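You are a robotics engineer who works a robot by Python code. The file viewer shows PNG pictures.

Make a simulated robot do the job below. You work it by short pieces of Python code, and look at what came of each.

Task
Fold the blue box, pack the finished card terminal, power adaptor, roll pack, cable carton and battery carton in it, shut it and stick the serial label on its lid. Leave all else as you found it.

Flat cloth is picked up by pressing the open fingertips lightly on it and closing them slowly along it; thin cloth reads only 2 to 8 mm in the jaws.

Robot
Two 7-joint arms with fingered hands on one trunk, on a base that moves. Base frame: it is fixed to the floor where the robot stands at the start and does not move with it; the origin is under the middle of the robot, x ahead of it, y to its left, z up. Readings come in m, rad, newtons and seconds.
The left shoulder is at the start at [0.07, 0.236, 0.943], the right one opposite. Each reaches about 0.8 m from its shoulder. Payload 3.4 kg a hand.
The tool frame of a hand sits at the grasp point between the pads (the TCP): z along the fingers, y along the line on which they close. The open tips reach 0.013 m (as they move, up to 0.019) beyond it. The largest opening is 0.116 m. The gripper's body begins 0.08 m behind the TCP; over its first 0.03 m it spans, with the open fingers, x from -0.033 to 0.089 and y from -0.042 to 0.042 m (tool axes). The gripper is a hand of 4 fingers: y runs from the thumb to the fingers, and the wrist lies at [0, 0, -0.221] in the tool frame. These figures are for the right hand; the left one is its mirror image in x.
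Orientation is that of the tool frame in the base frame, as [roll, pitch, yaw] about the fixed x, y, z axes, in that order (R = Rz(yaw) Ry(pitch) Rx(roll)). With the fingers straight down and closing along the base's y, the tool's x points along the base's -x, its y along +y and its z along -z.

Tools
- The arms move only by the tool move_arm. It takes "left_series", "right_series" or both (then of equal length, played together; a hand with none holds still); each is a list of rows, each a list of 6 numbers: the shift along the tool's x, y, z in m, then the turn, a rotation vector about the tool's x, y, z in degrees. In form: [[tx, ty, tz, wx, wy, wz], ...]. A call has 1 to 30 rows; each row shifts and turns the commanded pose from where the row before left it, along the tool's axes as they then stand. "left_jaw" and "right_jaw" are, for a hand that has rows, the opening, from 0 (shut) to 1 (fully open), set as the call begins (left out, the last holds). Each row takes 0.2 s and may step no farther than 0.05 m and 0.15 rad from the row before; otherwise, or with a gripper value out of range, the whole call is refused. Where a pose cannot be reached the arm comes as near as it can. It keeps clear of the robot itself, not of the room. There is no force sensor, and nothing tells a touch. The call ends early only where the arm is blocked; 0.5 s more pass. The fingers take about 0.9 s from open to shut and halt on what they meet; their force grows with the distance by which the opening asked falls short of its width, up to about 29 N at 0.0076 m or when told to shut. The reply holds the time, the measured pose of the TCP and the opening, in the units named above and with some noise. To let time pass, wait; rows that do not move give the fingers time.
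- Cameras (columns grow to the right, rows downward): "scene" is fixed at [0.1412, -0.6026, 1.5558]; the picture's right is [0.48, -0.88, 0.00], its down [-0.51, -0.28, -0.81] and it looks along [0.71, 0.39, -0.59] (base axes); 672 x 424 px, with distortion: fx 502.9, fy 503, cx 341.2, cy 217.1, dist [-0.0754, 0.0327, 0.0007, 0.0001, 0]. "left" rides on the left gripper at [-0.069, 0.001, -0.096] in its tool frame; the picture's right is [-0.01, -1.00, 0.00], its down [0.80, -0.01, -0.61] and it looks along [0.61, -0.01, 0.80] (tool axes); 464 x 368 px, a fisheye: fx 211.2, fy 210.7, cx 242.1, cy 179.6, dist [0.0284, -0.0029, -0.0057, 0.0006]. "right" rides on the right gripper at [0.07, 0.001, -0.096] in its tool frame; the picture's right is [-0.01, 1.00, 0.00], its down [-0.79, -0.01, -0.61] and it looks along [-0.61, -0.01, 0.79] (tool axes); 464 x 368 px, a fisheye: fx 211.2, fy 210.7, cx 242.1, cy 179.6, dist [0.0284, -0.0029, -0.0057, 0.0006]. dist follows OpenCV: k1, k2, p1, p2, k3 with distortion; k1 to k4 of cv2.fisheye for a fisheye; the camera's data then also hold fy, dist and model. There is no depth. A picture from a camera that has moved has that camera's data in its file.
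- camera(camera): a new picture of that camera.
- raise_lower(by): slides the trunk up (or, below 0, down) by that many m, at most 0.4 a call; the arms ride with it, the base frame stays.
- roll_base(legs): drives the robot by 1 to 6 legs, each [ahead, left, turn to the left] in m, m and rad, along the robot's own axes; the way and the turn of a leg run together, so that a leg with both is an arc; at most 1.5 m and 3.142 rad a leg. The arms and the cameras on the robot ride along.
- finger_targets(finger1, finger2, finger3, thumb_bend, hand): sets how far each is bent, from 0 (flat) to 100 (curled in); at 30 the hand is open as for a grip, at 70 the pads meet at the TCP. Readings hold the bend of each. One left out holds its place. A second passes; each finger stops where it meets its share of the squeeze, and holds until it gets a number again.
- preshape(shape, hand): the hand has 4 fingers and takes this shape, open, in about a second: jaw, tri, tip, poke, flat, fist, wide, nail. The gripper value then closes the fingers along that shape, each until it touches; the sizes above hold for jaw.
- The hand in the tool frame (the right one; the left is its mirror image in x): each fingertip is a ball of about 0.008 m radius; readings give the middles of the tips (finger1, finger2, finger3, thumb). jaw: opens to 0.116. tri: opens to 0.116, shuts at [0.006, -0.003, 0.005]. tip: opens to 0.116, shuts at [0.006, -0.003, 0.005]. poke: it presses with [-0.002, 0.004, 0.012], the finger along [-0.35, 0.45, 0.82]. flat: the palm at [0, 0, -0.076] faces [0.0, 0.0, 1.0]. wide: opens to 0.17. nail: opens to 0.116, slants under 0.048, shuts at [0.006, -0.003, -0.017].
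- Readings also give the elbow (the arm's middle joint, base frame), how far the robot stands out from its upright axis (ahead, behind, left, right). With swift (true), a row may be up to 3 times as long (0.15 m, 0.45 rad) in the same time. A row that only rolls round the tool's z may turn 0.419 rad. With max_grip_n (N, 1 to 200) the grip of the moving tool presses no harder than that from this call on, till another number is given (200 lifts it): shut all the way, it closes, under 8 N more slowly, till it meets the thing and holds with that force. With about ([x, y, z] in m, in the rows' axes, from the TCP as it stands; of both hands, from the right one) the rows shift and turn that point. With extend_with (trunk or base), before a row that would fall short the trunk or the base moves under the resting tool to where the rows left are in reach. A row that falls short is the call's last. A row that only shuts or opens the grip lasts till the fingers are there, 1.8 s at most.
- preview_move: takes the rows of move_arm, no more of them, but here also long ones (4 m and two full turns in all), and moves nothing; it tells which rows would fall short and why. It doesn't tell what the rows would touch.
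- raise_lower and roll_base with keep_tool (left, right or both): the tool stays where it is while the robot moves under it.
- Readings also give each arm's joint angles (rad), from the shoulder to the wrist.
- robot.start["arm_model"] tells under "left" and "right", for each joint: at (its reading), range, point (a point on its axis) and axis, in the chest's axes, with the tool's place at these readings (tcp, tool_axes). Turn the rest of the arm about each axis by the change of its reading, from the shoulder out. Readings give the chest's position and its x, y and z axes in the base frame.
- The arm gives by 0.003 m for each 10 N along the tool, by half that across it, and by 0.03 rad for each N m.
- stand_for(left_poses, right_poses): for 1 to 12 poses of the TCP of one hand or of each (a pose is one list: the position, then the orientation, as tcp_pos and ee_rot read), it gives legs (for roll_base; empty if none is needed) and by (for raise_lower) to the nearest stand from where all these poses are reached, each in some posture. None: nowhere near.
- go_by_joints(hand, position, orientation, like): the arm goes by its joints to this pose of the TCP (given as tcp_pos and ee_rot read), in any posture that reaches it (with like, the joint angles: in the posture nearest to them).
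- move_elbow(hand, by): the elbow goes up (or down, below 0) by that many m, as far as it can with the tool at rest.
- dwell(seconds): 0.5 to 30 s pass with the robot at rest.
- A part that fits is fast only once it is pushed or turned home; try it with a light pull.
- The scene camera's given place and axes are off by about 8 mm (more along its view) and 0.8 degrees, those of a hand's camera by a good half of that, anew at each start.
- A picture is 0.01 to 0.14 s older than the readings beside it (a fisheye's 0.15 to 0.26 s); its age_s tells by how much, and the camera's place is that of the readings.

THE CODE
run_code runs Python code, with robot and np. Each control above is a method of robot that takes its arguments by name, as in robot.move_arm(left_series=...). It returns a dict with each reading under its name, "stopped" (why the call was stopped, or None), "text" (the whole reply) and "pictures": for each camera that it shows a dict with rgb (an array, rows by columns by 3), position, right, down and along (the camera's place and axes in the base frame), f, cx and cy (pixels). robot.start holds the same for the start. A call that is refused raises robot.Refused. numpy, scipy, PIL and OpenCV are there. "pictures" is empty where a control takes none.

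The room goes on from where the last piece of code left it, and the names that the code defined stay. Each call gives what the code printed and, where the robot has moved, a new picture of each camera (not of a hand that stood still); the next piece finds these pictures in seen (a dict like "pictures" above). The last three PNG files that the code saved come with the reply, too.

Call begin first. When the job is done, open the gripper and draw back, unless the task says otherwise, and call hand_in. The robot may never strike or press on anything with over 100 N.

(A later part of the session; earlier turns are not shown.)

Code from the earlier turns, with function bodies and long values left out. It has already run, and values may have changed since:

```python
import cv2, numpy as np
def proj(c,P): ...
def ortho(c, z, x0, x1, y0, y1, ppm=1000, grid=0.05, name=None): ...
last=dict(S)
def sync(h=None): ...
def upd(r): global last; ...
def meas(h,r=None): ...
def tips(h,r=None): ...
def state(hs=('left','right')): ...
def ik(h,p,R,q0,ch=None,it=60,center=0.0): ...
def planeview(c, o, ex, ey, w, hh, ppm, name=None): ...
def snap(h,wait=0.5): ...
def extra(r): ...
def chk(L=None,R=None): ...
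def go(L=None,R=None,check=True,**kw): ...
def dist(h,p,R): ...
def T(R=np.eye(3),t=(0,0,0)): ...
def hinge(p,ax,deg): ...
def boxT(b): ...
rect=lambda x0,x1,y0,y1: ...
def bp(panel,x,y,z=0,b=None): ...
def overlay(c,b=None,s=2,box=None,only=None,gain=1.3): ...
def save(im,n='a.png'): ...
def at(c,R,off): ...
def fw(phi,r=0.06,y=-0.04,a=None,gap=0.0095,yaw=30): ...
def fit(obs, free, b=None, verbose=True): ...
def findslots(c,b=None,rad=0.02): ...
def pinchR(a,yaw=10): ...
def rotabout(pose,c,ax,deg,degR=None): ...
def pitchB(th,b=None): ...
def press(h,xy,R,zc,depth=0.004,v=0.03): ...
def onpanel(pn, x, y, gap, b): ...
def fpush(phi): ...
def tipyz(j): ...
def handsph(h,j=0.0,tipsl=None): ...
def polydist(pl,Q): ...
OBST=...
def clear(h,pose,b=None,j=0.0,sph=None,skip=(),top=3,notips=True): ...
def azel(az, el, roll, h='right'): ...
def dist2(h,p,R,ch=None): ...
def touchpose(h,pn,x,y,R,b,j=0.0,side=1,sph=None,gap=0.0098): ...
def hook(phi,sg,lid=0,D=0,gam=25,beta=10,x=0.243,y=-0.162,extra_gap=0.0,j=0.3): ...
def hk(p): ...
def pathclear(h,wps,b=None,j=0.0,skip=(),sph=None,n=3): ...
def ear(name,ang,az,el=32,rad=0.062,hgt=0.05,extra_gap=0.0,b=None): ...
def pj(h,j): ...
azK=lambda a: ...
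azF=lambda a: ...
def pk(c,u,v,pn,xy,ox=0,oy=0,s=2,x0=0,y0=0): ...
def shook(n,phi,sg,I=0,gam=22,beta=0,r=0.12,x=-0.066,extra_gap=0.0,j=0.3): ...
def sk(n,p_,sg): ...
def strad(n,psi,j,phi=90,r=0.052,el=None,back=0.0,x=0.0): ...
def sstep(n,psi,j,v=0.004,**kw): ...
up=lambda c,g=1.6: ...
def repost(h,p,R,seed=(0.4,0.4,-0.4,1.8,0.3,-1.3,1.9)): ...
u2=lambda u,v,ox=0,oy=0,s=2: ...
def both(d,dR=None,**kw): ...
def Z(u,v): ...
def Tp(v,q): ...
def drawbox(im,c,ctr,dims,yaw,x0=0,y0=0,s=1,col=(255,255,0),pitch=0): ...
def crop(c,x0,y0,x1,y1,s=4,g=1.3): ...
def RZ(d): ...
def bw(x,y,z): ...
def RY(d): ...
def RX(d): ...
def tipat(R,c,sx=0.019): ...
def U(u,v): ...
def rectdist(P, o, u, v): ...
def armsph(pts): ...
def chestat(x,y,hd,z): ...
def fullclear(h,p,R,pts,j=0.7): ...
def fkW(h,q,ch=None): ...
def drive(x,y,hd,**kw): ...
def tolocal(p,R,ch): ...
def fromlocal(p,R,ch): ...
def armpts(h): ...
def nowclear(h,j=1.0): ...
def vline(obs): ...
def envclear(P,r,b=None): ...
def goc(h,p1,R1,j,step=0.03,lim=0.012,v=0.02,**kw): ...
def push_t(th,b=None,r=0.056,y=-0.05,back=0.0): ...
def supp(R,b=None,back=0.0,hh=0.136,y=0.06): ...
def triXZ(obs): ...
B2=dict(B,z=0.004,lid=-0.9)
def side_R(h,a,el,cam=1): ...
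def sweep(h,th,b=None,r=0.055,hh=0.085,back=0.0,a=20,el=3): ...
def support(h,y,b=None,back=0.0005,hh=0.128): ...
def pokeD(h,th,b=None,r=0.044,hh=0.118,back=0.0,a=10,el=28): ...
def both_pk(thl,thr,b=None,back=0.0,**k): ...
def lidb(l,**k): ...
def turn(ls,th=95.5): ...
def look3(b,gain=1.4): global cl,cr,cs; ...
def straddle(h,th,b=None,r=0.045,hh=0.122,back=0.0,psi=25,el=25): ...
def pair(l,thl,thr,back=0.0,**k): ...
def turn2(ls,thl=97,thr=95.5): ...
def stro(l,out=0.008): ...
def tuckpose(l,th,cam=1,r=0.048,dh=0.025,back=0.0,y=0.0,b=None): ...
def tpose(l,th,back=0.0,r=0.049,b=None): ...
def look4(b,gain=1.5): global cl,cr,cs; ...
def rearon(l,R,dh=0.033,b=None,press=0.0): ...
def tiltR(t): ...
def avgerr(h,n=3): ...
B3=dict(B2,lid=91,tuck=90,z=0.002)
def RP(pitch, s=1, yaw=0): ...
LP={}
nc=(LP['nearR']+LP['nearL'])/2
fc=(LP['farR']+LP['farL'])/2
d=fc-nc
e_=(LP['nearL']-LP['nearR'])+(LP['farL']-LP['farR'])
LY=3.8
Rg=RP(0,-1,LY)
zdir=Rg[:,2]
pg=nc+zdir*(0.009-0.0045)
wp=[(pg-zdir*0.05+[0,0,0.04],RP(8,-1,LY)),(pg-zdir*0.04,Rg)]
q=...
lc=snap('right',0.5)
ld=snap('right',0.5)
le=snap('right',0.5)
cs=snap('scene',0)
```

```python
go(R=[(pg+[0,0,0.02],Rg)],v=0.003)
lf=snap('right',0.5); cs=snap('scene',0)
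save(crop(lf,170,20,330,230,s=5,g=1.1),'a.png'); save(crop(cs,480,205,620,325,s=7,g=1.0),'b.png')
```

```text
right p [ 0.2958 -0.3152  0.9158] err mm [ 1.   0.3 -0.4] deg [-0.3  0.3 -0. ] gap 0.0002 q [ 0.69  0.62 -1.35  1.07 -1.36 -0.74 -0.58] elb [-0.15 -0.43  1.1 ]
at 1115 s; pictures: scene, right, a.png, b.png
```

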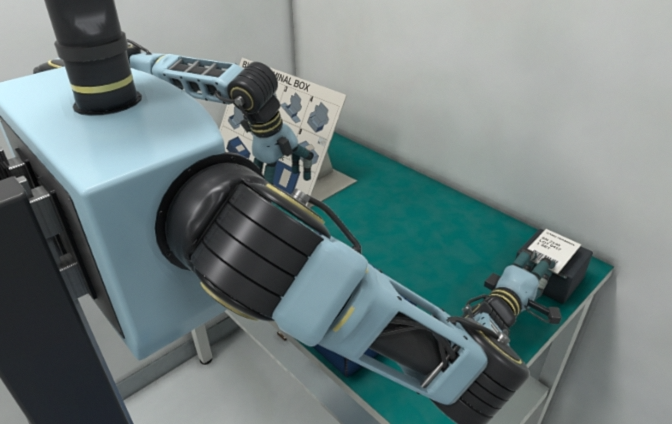

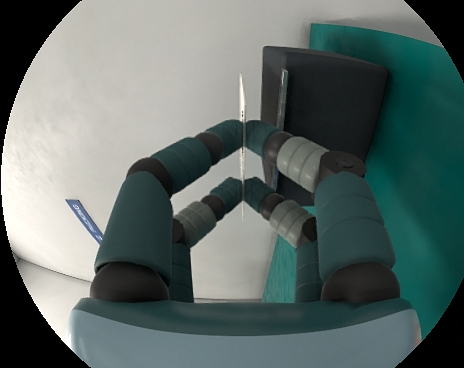

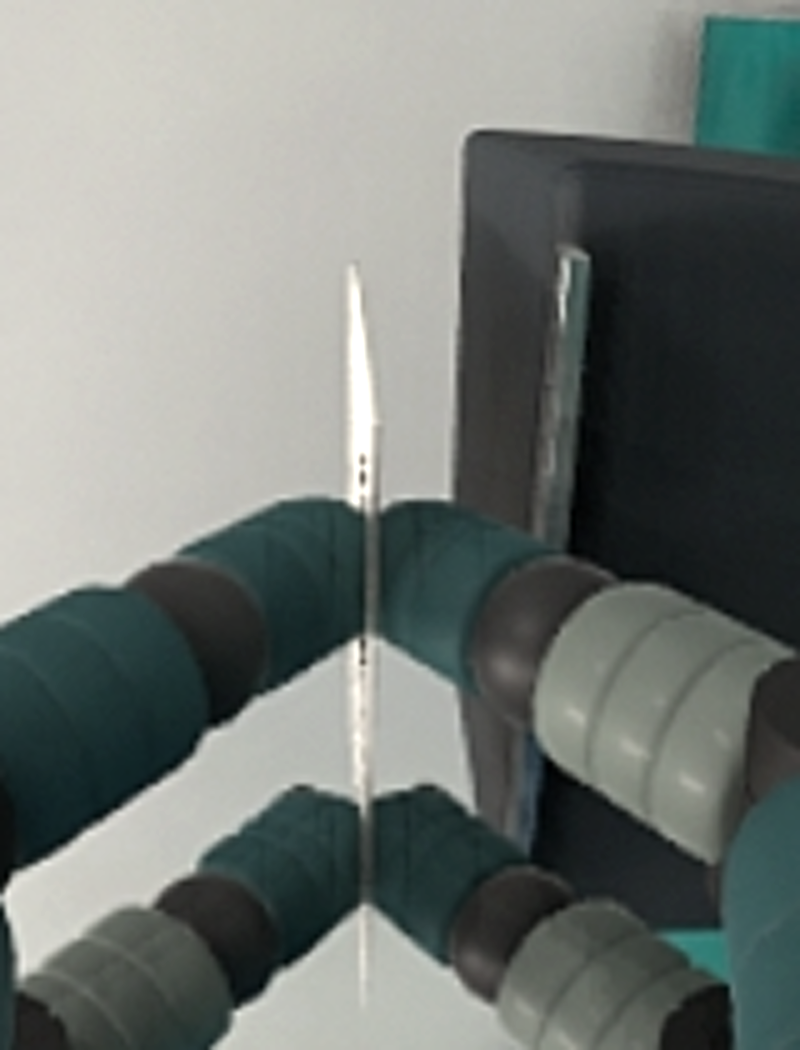

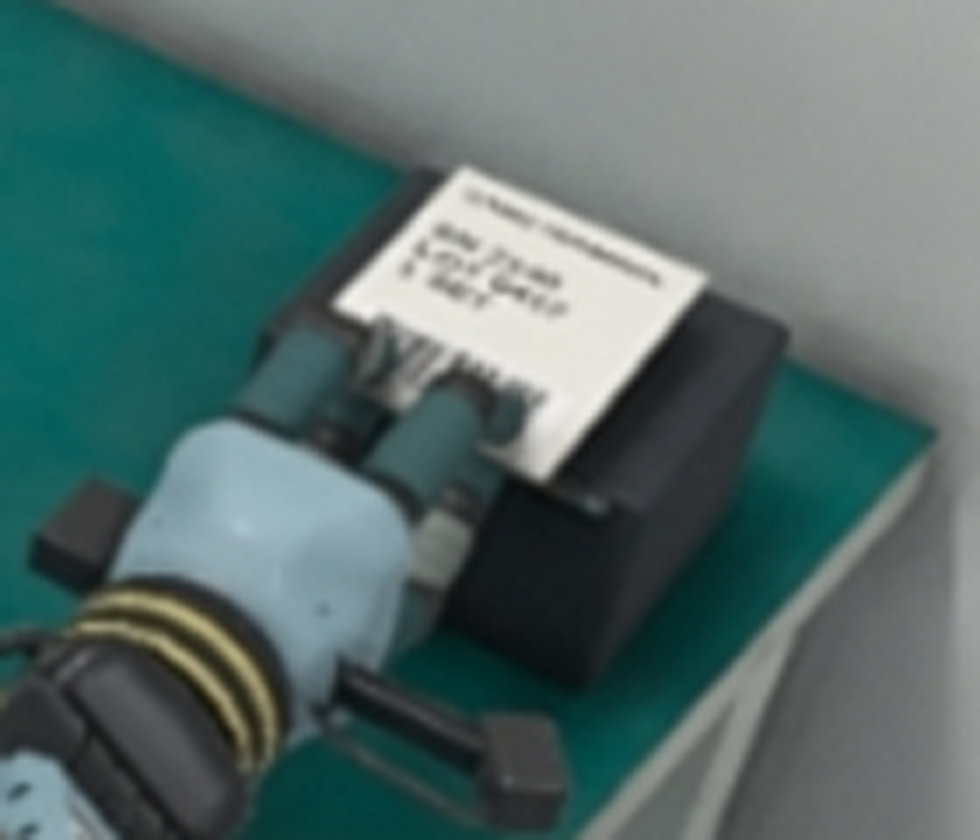

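```python
go(R=[((0.26,-0.31,0.99),RP(10,-1,2))],v=0.015)
drive(-0.50,-0.11,0); sync(); state()
Rlv=RZ(B2['yaw'])@RY(0)@tiltR(0); Rlv=tiltR(0); print(Rlv.round(3))
q,e,m,pts=ik('left',(0.0,-0.03,1.02),Rlv,last['left_joint angles']); print(q.round(2),e,m)
pj('left',1.0)
goc('left',(-0.015,-0.0,1.0),Rlv,1.0,step=0.04,v=0.025)
ma=snap('left',0.5); mr=snap('right',0); cs=snap('scene',0)
save(up(ma,1.3),'a.png'); save(crop(mr,170,20,330,230,s=4,g=1.1),'b.png')
```

```text
right p [ 0.26   -0.3096  0.9901] err mm [0.  0.4 0.1] deg [-0.1 -0.1 -0. ] gap 0.0002 q [ 0.75  0.93 -1.32  1.68 -0.67 -0.74 -1.24] elb [-0.18 -0.5   1.15]
base (array([-0.4935, -0.1127]), 0.0040000000000000036)
left p [-0.0888  0.0684  1.0207] err mm [0. 0. 0.] deg [0. 0. 0.] gap 0.0535 q [ 1.24  1.05 -1.39  2.31 -2.01  1.51  1.24] elb [-0.27  0.35  1.23]
right p [ 0.1436 -0.3597  0.9894] err mm [0. 0. 0.] deg [0. 0. 0.] gap 0.0002 q [ 0.75  0.92 -1.32  1.68 -0.67 -0.74 -1.24] elb [-0.29 -0.55  1.15]
[[-0.01 -1.    0.  ]
 [-1.    0.01 -0.  ]
 [ 0.   -0.   -1.  ]]
[ 1.33  0.46 -1.38  1.55 -1.79  1.65  1.05] 9.523222796655381e-05 0.35948705990843255
[-0.0157 -0.0011  0.9997] {'sign': 0.282, 'wall': 0.475, 'lwall': 0.405, 'lid': 0.084} elbow [-0.19  0.25  1.22] q [ 1.28  0.58 -1.38  1.67 -1.81  1.62  1.05]
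at 1124 s; pictures: scene, right, left, a.png, b.png
```

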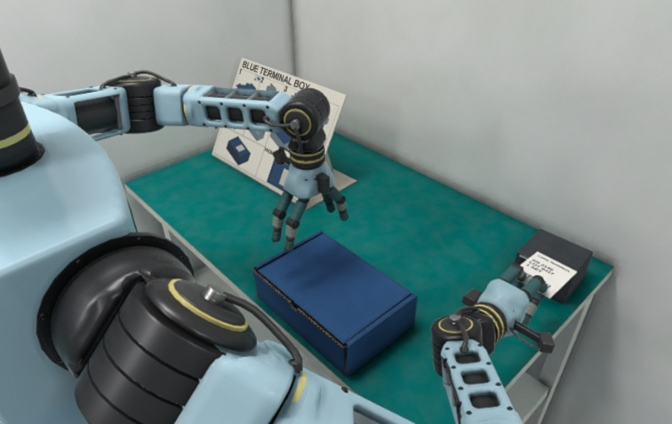

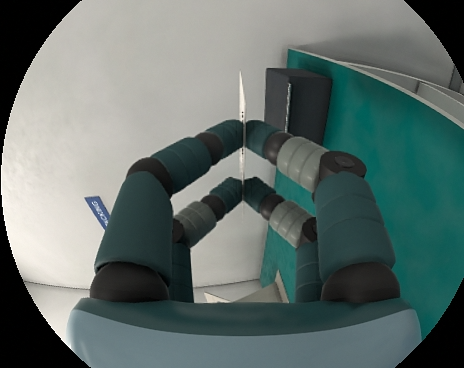

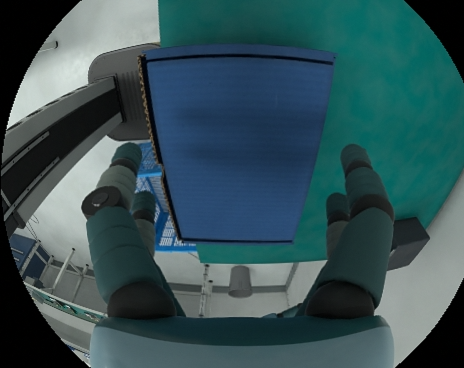

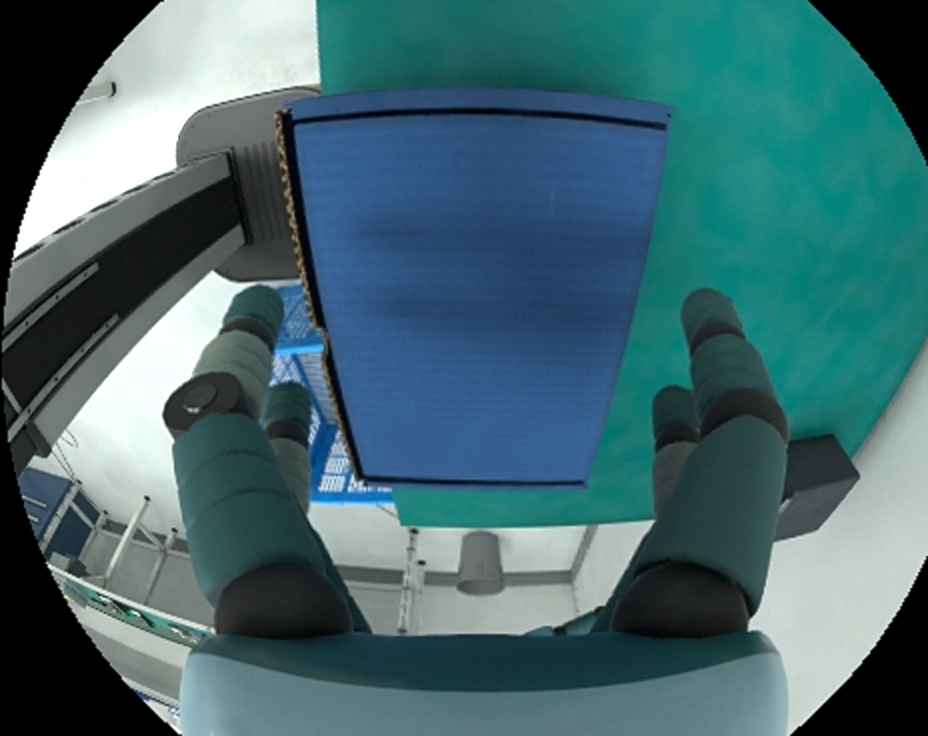

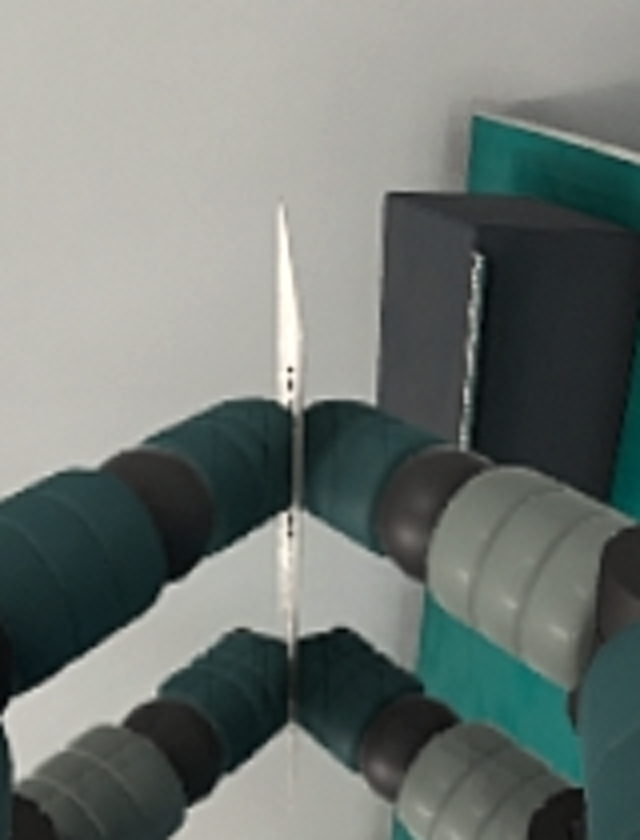

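```python
goc('left',(-0.015,-0.075,1.03),Rlv,1.0,step=0.04,v=0.025)
mb=snap('left',0.5)
save(np.hstack([ortho(ma,0.903,-0.13,0.10,-0.21,0.09,ppm=3000,grid=0.05),ortho(mb,0.903,-0.13,0.10,-0.21,0.09,ppm=3000,grid=0.05)]),'a.png'); save(up(mb,1.3),'b.png')
```

```text
[-0.0164 -0.0764  1.0308] {'sign': 0.353, 'wall': 0.476, 'lwall': 0.466, 'lid': 0.115} elbow [-0.16  0.19  1.23] q [ 1.35  0.34 -1.37  1.54 -1.79  1.68  1.16]
at 1128 s; pictures: scene, left, a.png, b.png
```

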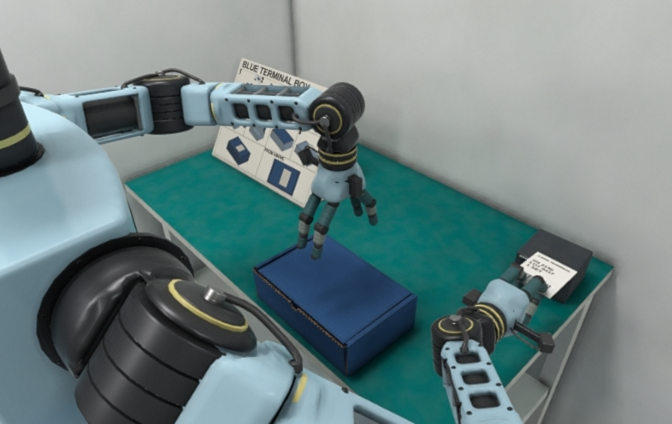

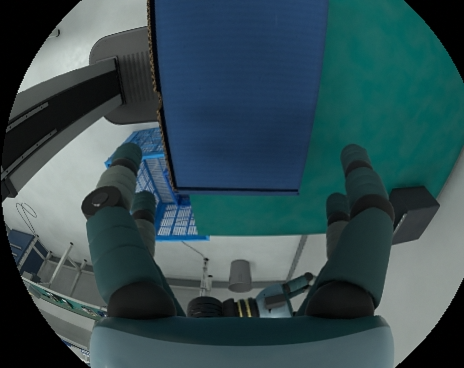

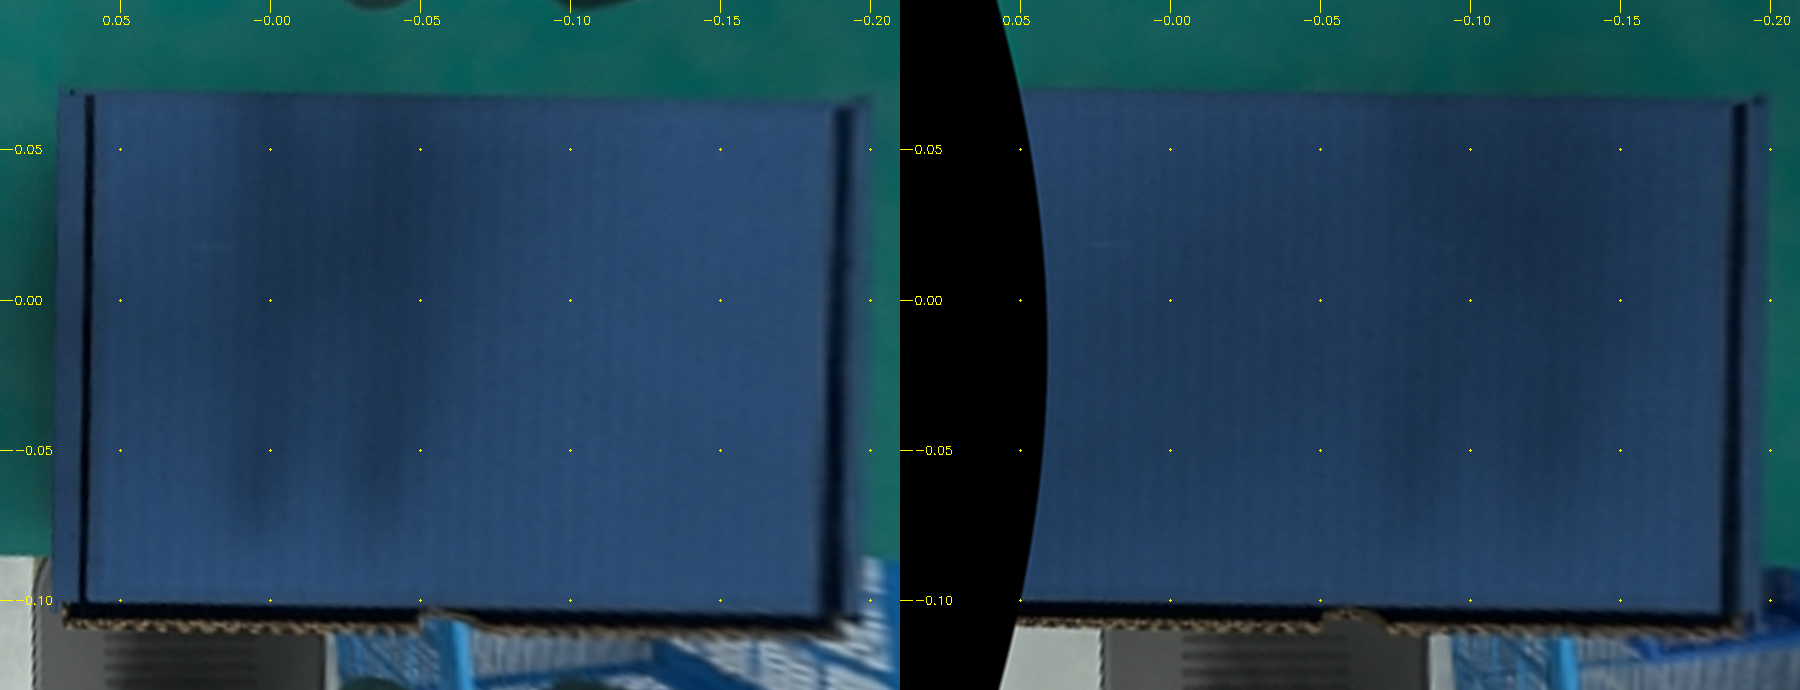

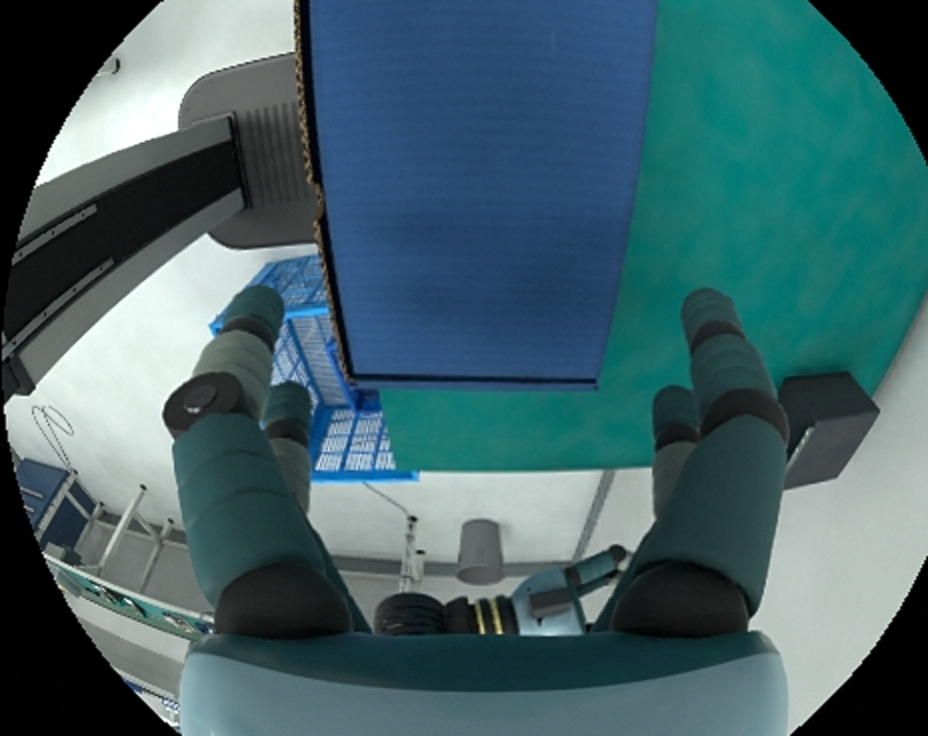

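```python
B3=dict(B3,x=-0.0178,y=-0.0622,yaw=-0.8,lid=90.7); B=dict(B3)
BY=-0.8; ex_b=RZ(BY)@[1,0,0]; ey_b=RZ(BY)@[0,1,0]
LC=np.array([-0.0175,-0.0622,0.9045])-0.0197*ey_b
FAR=LC+0.0565*ex_b; FAR[2]=0.905
farT=np.array([0,-0.003,0.1075]); nearT=np.array([0,0.0003,-0.0053])
def lpose(pitch,dz=0,d=(0,0),dyaw=0): return at(FAR+[d[0],d[1],dz],RP(pitch,-1,BY+dyaw),farT)
for pt in (20,22,24): print(pt,lpose(pt)[0].round(4),clear('right',lpose(pt),B3,j=0.0))
goc('left',(0.01,0.05,1.02),Rlv,1.0,step=0.05,v=0.03)
q=last['right_joint angles']
wp=[((0.02,-0.25,1.0),RP(18,-1,BY)),lpose(22,0.045,(0,-0.05)),lpose(22,0.025)]
for w_ in wp+[lpose(22)]:
    q,e,m,pts=ik('right',*w_,q); print(q.round(2),round(e,4),round(m,2),pts[3].round(2),round(dist2('right',*w_),3))
print(chk(None,wp),pathclear('right',wp,B3))
for w_ in wp: goc('right',*w_,0.0,step=0.05,v=0.02)
ma=snap('left',0.5); mr=snap('right',0); cs=snap('scene',0)
save(up(ma,1.3),'a.png'); save(up(mr,1.2),'b.png')
```

```text
20 [-0.0633 -0.0813  0.9389] [(2.9, 'F', 'prox'), (4.5, 'lid', 'prox'), (4.5, 'tuck', 'prox')]
22 [-0.0621 -0.0813  0.9425] [(7.7, 'F', 'prox'), (9.3, 'lid', 'prox'), (9.3, 'tuck', 'prox')]
24 [-0.0607 -0.0813  0.946 ] [(12.6, 'F', 'prox'), (14.2, 'lid', 'prox'), (14.2, 'tuck', 'prox')]
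[0.007  0.049  1.0197] {'sign': 0.239, 'wall': 0.453, 'lwall': 0.383, 'lid': 0.103} elbow [-0.2   0.27  1.23] q [ 1.31  0.67 -1.34  1.62 -1.77  1.64  0.91]
[ 0.68  0.82 -1.4   2.13 -0.48 -1.29 -1.54] 0.0 0.39 [-0.29 -0.53  1.12] 0.331
[ 0.59  0.42 -1.53  2.08 -0.58 -1.64 -1.65] 0.0 0.37 [-0.28 -0.43  1.06] 0.342
[ 0.58  0.23 -1.55  1.88 -0.61 -1.64 -1.62] 0.0001 0.37 [-0.27 -0.38  1.05] 0.388
[ 0.56  0.23 -1.57  1.8  -0.63 -1.59 -1.57] 0.0 0.41 [-0.28 -0.38  1.05] 0.403
[] [(32.0, 'F', 'prox', 0.97), (34.2, 'lid', 'prox', 0.97), (34.2, 'tuck', 'prox', 0.97)]
[ 0.0192 -0.2521  0.999 ] {'sign': 0.51, 'wall': 0.5, 'lwall': 0.906, 'lid': 0.078} elbow [-0.29 -0.53  1.12] q [ 0.65  0.83 -1.38  2.14 -0.49 -1.28 -1.55]
[-0.0629 -0.1308  0.9872] {'sign': 0.438, 'wall': 0.582, 'lwall': 0.784, 'lid': 0.055} elbow [-0.28 -0.43  1.06] q [ 0.57  0.42 -1.52  2.09 -0.6  -1.64 -1.66]
[-0.0621 -0.0829  0.9672] {'sign': 0.394, 'wall': 0.581, 'lwall': 0.737, 'lid': 0.035} elbow [-0.28 -0.38  1.05] q [ 0.56  0.24 -1.54  1.89 -0.63 -1.63 -1.64]
at 1144 s; pictures: scene, right, left, a.png, b.png
```

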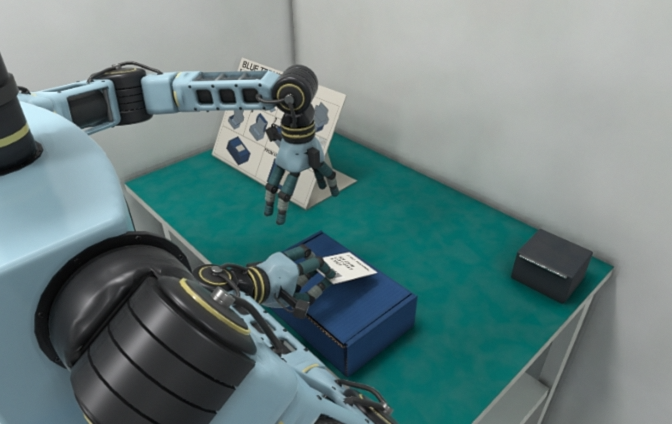

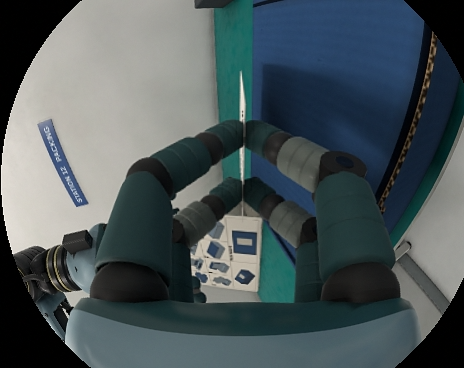

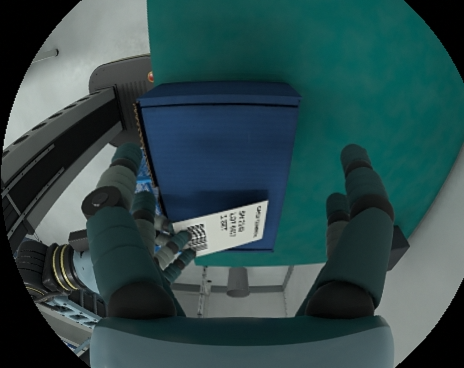

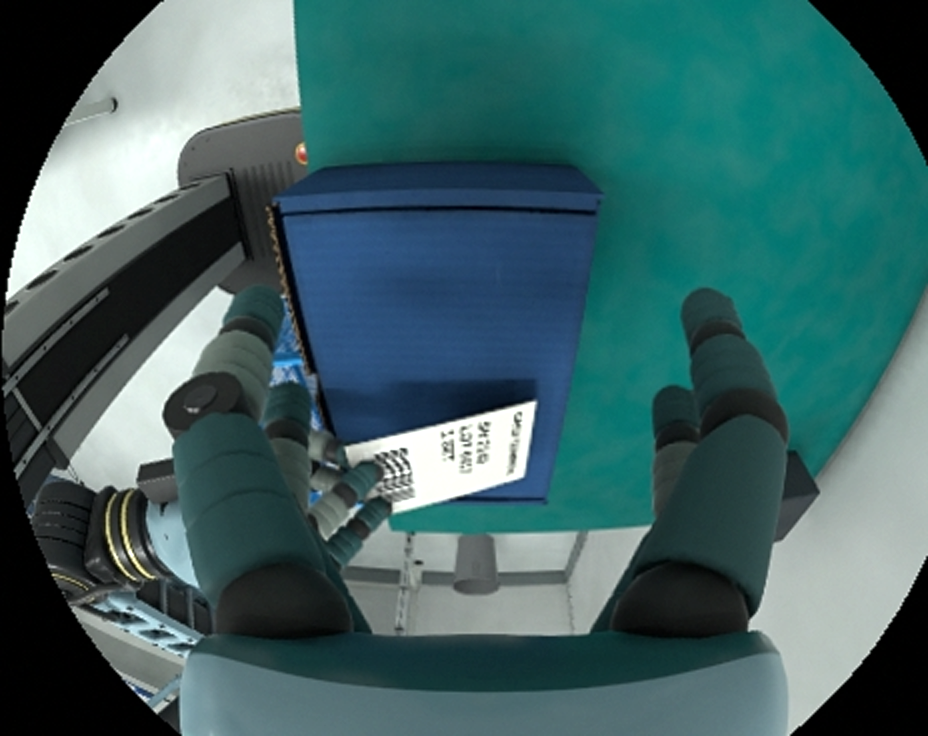

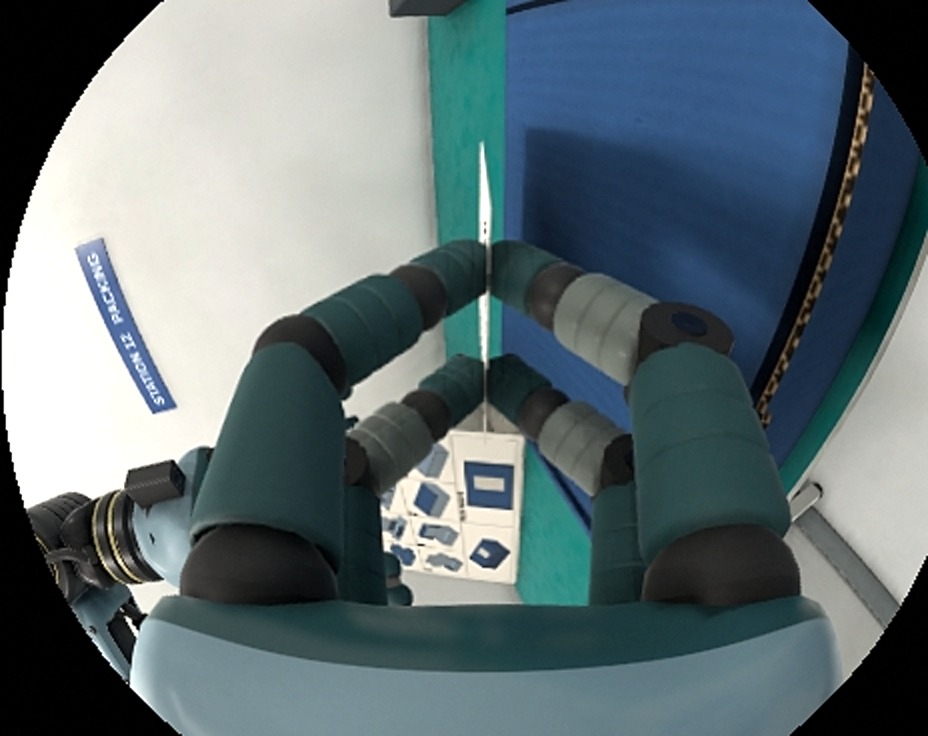

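```python
go(R=[lpose(22,0.008)],v=0.005)
goc('left',(0.04,-0.06,1.01),Rlv,1.0,step=0.05,v=0.02)
def polyon(im,c,P,x0,y0,s,col):
    Q=np.vstack([np.linspace(P[i],P[(i+1)%len(P)],12) for i in range(len(P))]); uv=(proj(c,Q)-[x0,y0]+0.5)*s
    cv2.polylines(im,[np.round(uv).astype(np.int32)],True,col,1,cv2.LINE_AA)
def labelnow():
    p,R=meas('right'); return np.array([p+R@(t+[sx*0.038,0,0]) for t,sx in ((farT,1),(farT,-1),(nearT,-1),(nearT,1))])
TGT=np.array([LC+a*0.0565*ex_b+b*0.038*ey_b for a,b in ((1,1),(1,-1),(-1,-1),(-1,1))])
LID=np.array([[-0.0175,-0.0622,0.9045]+a*0.0848*ex_b+b*0.1215*ey_b for a,b in ((1,1),(1,-1),(-1,-1),(-1,1))])
def lookL(box=(90,0,330,230),s=5,pred=True):
    global ma
    ma=snap('left',0.5); im=np.ascontiguousarray(crop(ma,*box,s=s,g=1.1))
    if pred: polyon(im,ma,labelnow(),box[0],box[1],s,(255,0,0))
    polyon(im,ma,TGT,box[0],box[1],s,(0,255,0)); polyon(im,ma,LID,box[0],box[1],s,(255,255,0)); save(im,'a.png')
lookL()
```

```text
right p [-0.0628 -0.081   0.9494] err mm [-0.7  0.3 -1.1] deg [-0.1 -0.1  0.2] gap 0.0002 q [ 0.54  0.24 -1.56  1.84 -0.64 -1.6  -1.6 ] elb [-0.28 -0.38  1.05]
[ 0.0389 -0.0637  1.0088] {'sign': 0.312, 'wall': 0.421, 'lwall': 0.486, 'lid': 0.094} elbow [-0.16  0.17  1.22] q [ 1.35  0.27 -1.39  1.26 -1.82  1.62  0.95]
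at 1149 s; pictures: scene, right, left, a.png
```

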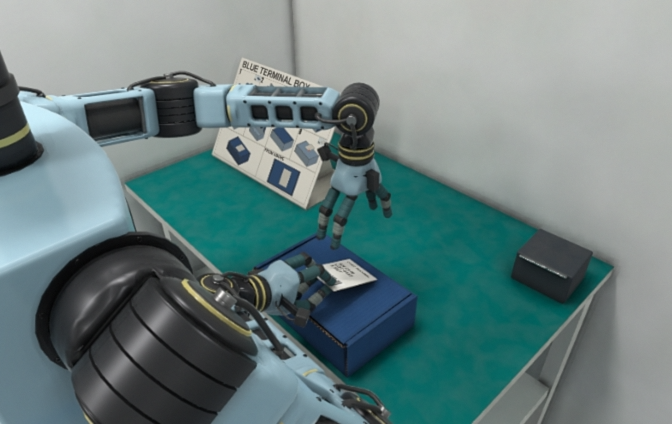

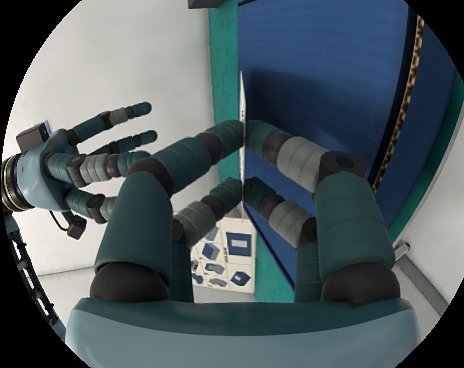

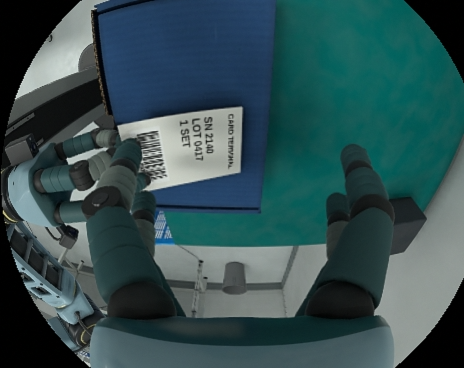

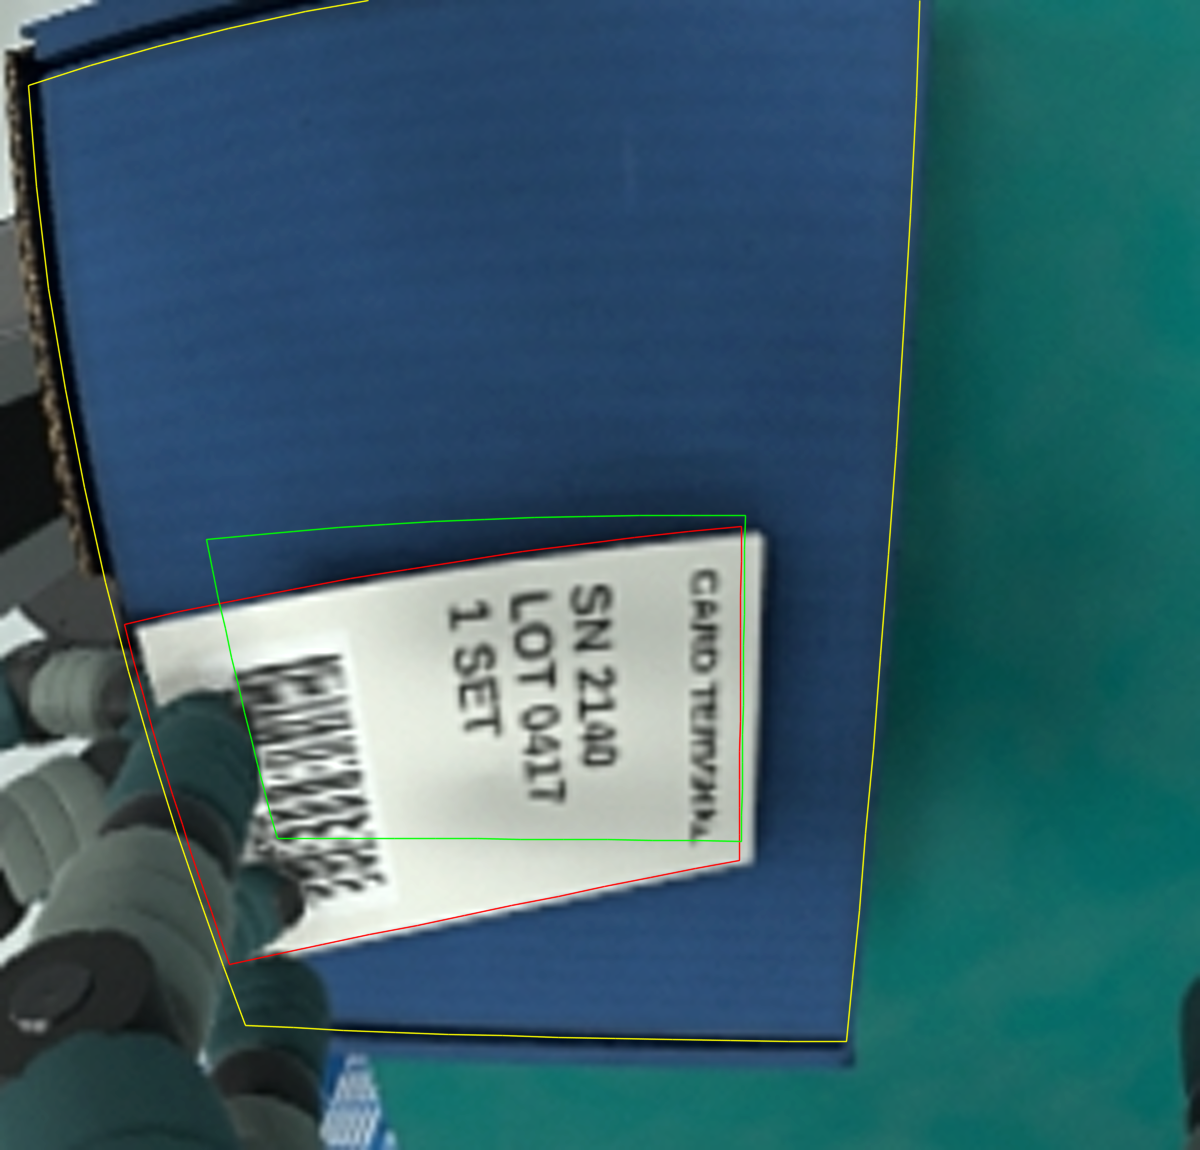

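```python
ma=snap('left',0.5)
Ln=labelnow(); ux=Ln[0]-Ln[3]; ux/=np.linalg.norm(ux); uy=Ln[1]-Ln[0]; uy/=np.linalg.norm(uy)
# Ln[0]: far right? 
print(Ln.round(4))
o=Ln[1]+ux*0.02+uy*0.02
im1=np.ascontiguousarray(planeview(ma,o,-uy,-ux,0.116,0.153,5000)); cv2.rectangle(im1,(100,100),(480,664),(255,0,0),1)
o=LID[0]+ex_b*0.02+ey_b*0.02
im2=np.ascontiguousarray(planeview(ma,o,-ey_b,-ex_b,0.283,0.21,3643)); cv2.rectangle(im2,(73,73),(int(0.263*3643),int(0.1896*3643)),(255,255,0),1)
h=min(im1.shape[0],im2.shape[0]); save(np.hstack([im1[:h],im2[:h]]),'a.png')
```

```text
[[ 0.0378 -0.1207  0.9122]
 [ 0.0386 -0.0447  0.912 ]
 [-0.0673 -0.0434  0.951 ]
 [-0.0681 -0.1194  0.9512]]
at 1149 s; pictures: scene, a.png
```

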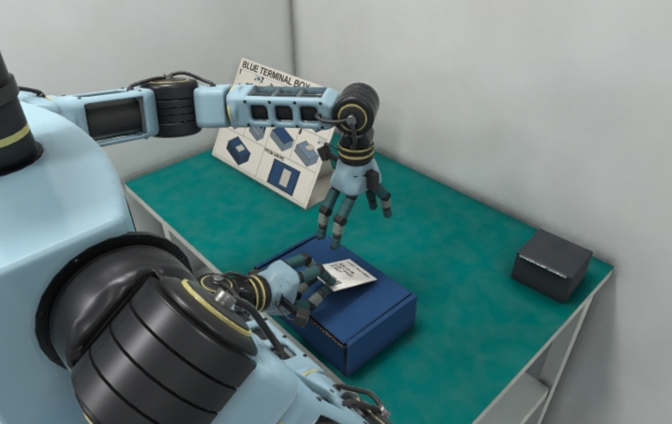

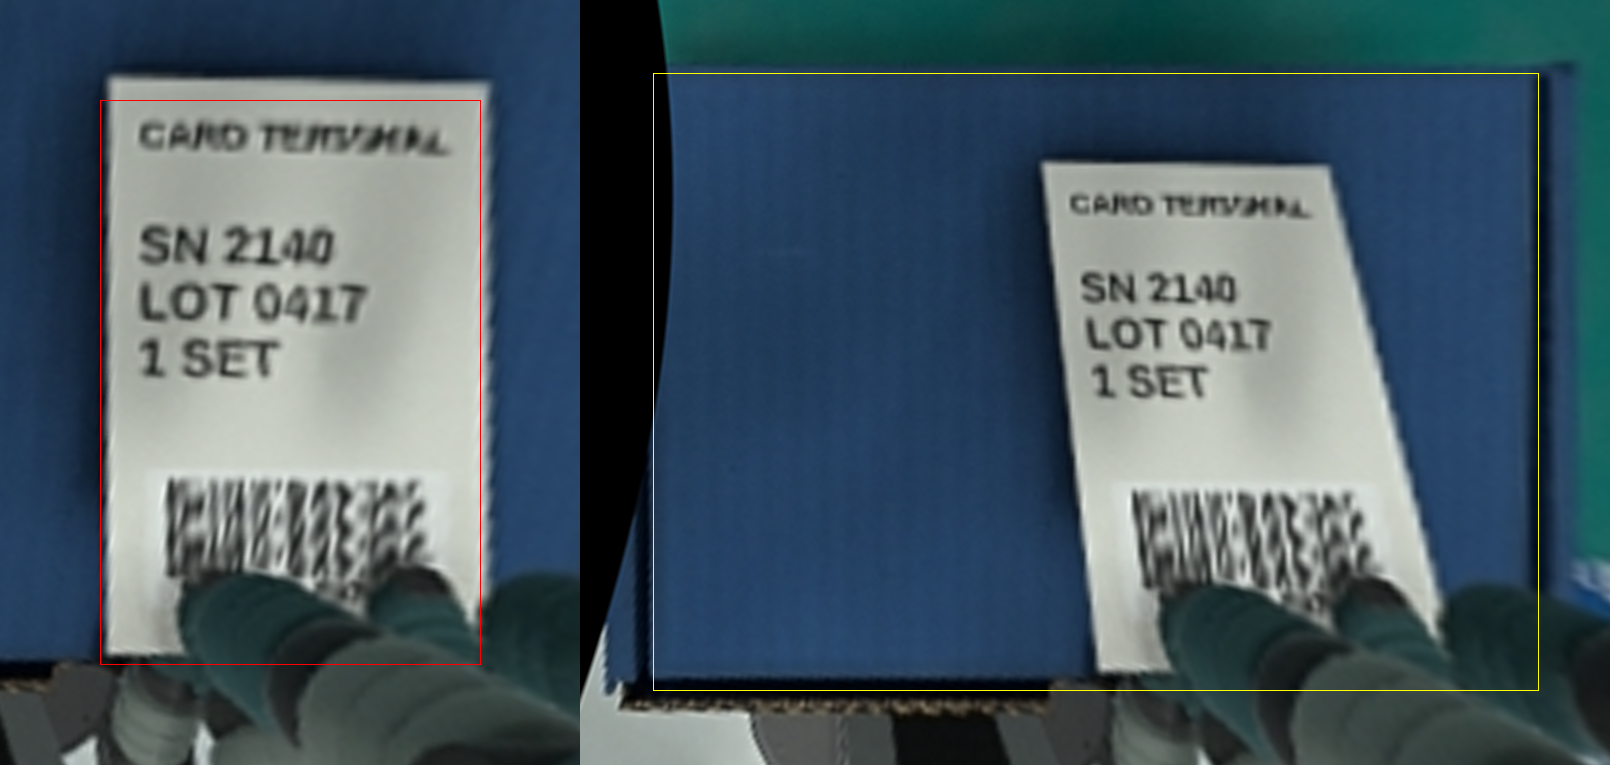

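```python
DD=(-0.002,0.001); DY=0.5
ims=[]
for dz in (0.005,0.002,-0.001):
    go(R=[lpose(22,dz,DD,DY)],v=0.003,quiet=True)
    c=snap('right',0.5); ims.append(crop(c,222,55,272,135,s=10,g=1.0)); print(dz,labelnow()[:2].round(4).tolist())
save(np.hstack(ims),'b.png')
lookL()
```

```text
0.005 [[0.0363, -0.1203, 0.9098], [0.0365, -0.0443, 0.9098]]
0.002 [[0.0362, -0.1204, 0.9065], [0.0364, -0.0444, 0.9065]]
-0.001 [[0.0366, -0.1196, 0.9048], [0.0367, -0.0436, 0.9048]]
at 1153 s; pictures: scene, right, b.png, a.png
```

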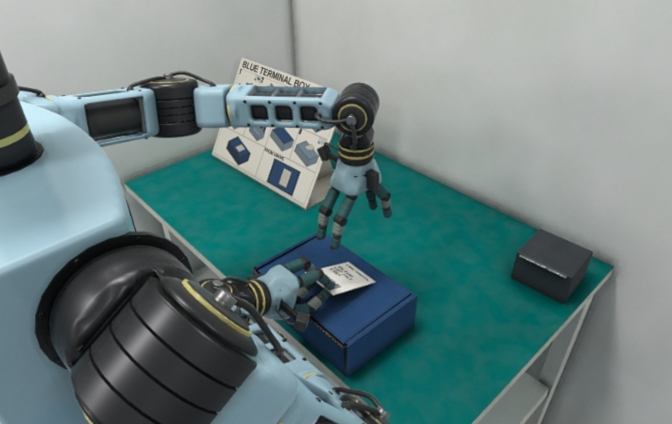

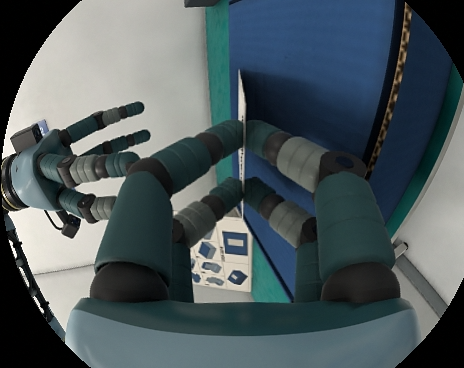

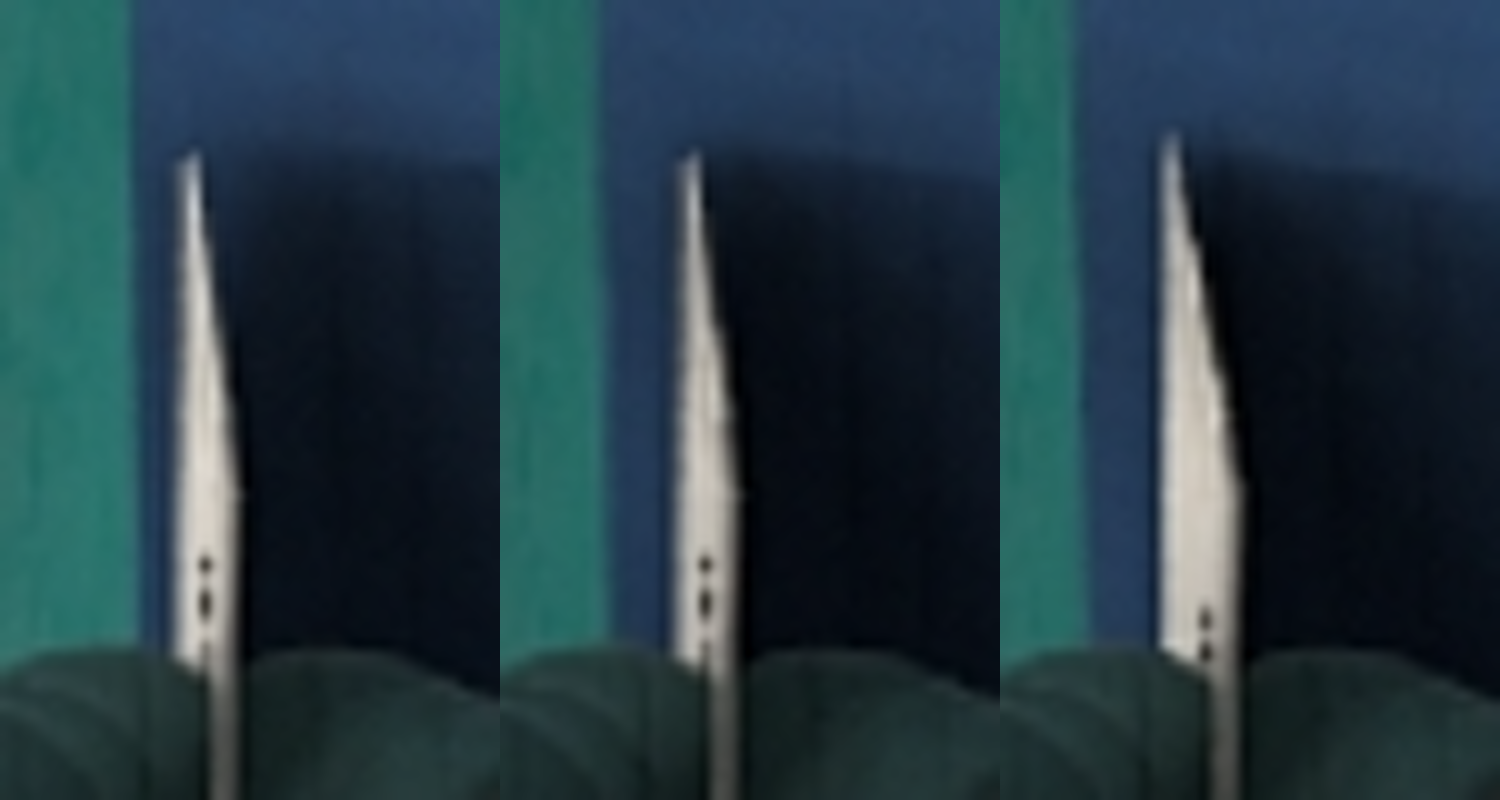

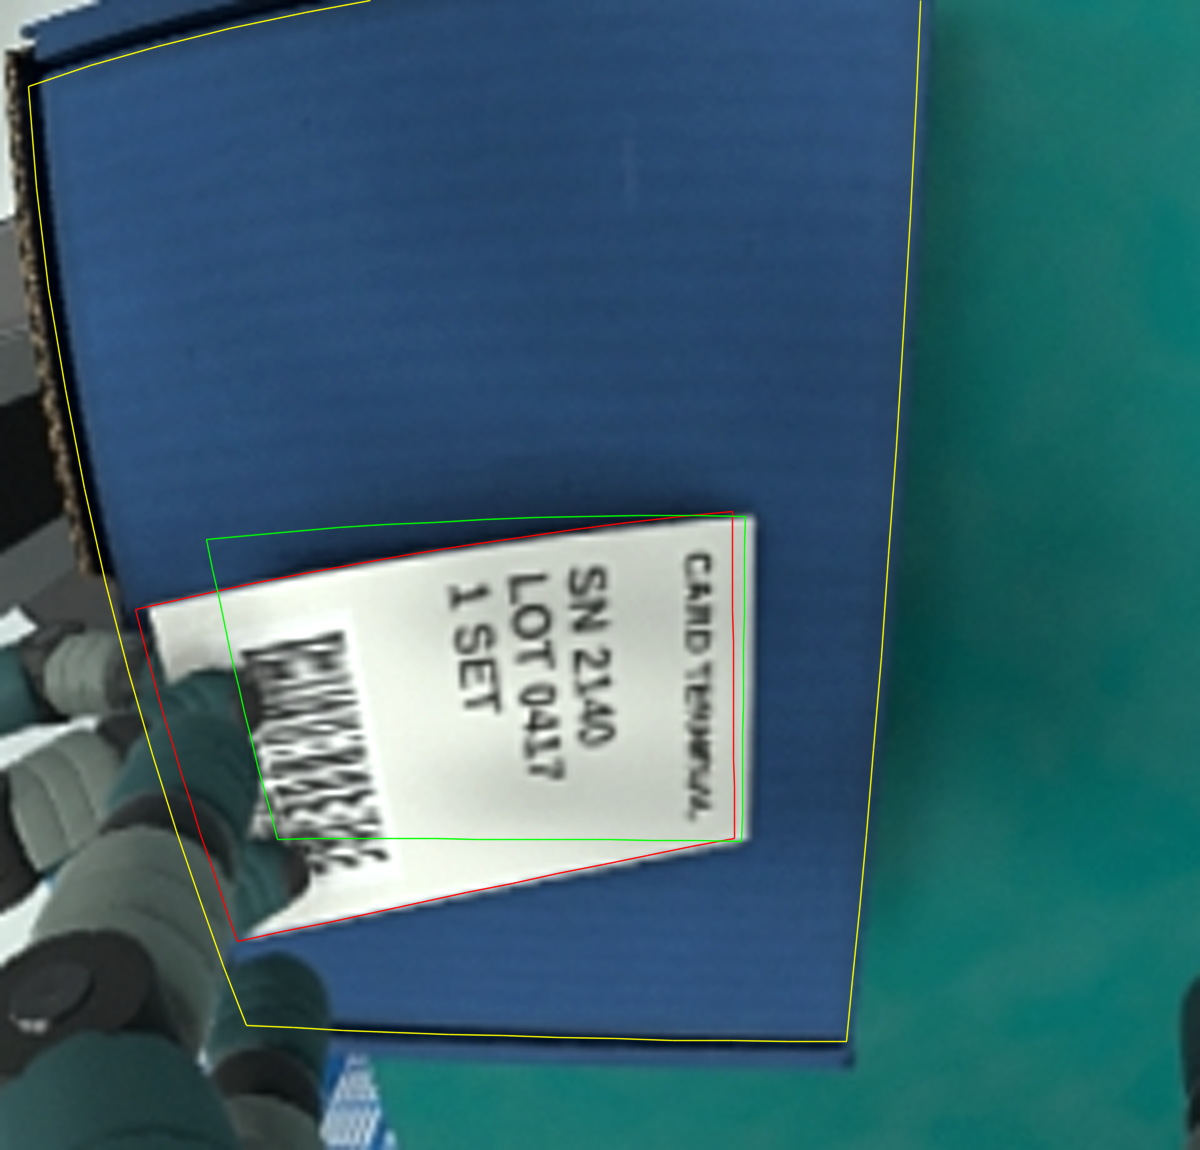

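```python
print({k:v for k,v in last.items() if 'right' in k and ('bend' in k or 'finger' in k)})
r=upd(robot.finger_targets(finger3=60,thumb_bend=60,hand='right')); print(extra(r))
print({k:v for k,v in last.items() if 'right' in k and ('bend' in k or 'finger' in k)}); print(tips('right'))
c=snap('right',0.5); save(crop(c,170,20,330,230,s=4,g=1.3),'b.png')
lookL()
```

```text
{'right_finger_gap': 0.0002, 'right_bend': [71.0, 71.0, 71.0, 70.0], 'right_fingertips': [[0.019, 0.0063, 0.0039], [-0.0192, 0.0053, 0.0042], [-0.0189, -0.0058, 0.0045], [0.0184, -0.0051, 0.0043]]}
[]
{'right_finger_gap': 0.0121, 'right_bend': [71.0, 71.0, 63.0, 60.0], 'right_fingertips': [[0.0193, 0.005, 0.0034], [-0.0192, 0.0053, 0.0042], [-0.0184, -0.0187, 0.0042], [0.0183, -0.0222, 0.0037]]}
[[-0.063  -0.1007  0.9361]
 [-0.0623 -0.0622  0.9355]
 [-0.0533 -0.0631  0.9578]
 [-0.0526 -0.0998  0.9612]]
at 1156 s; pictures: scene, right, b.png, a.png
```

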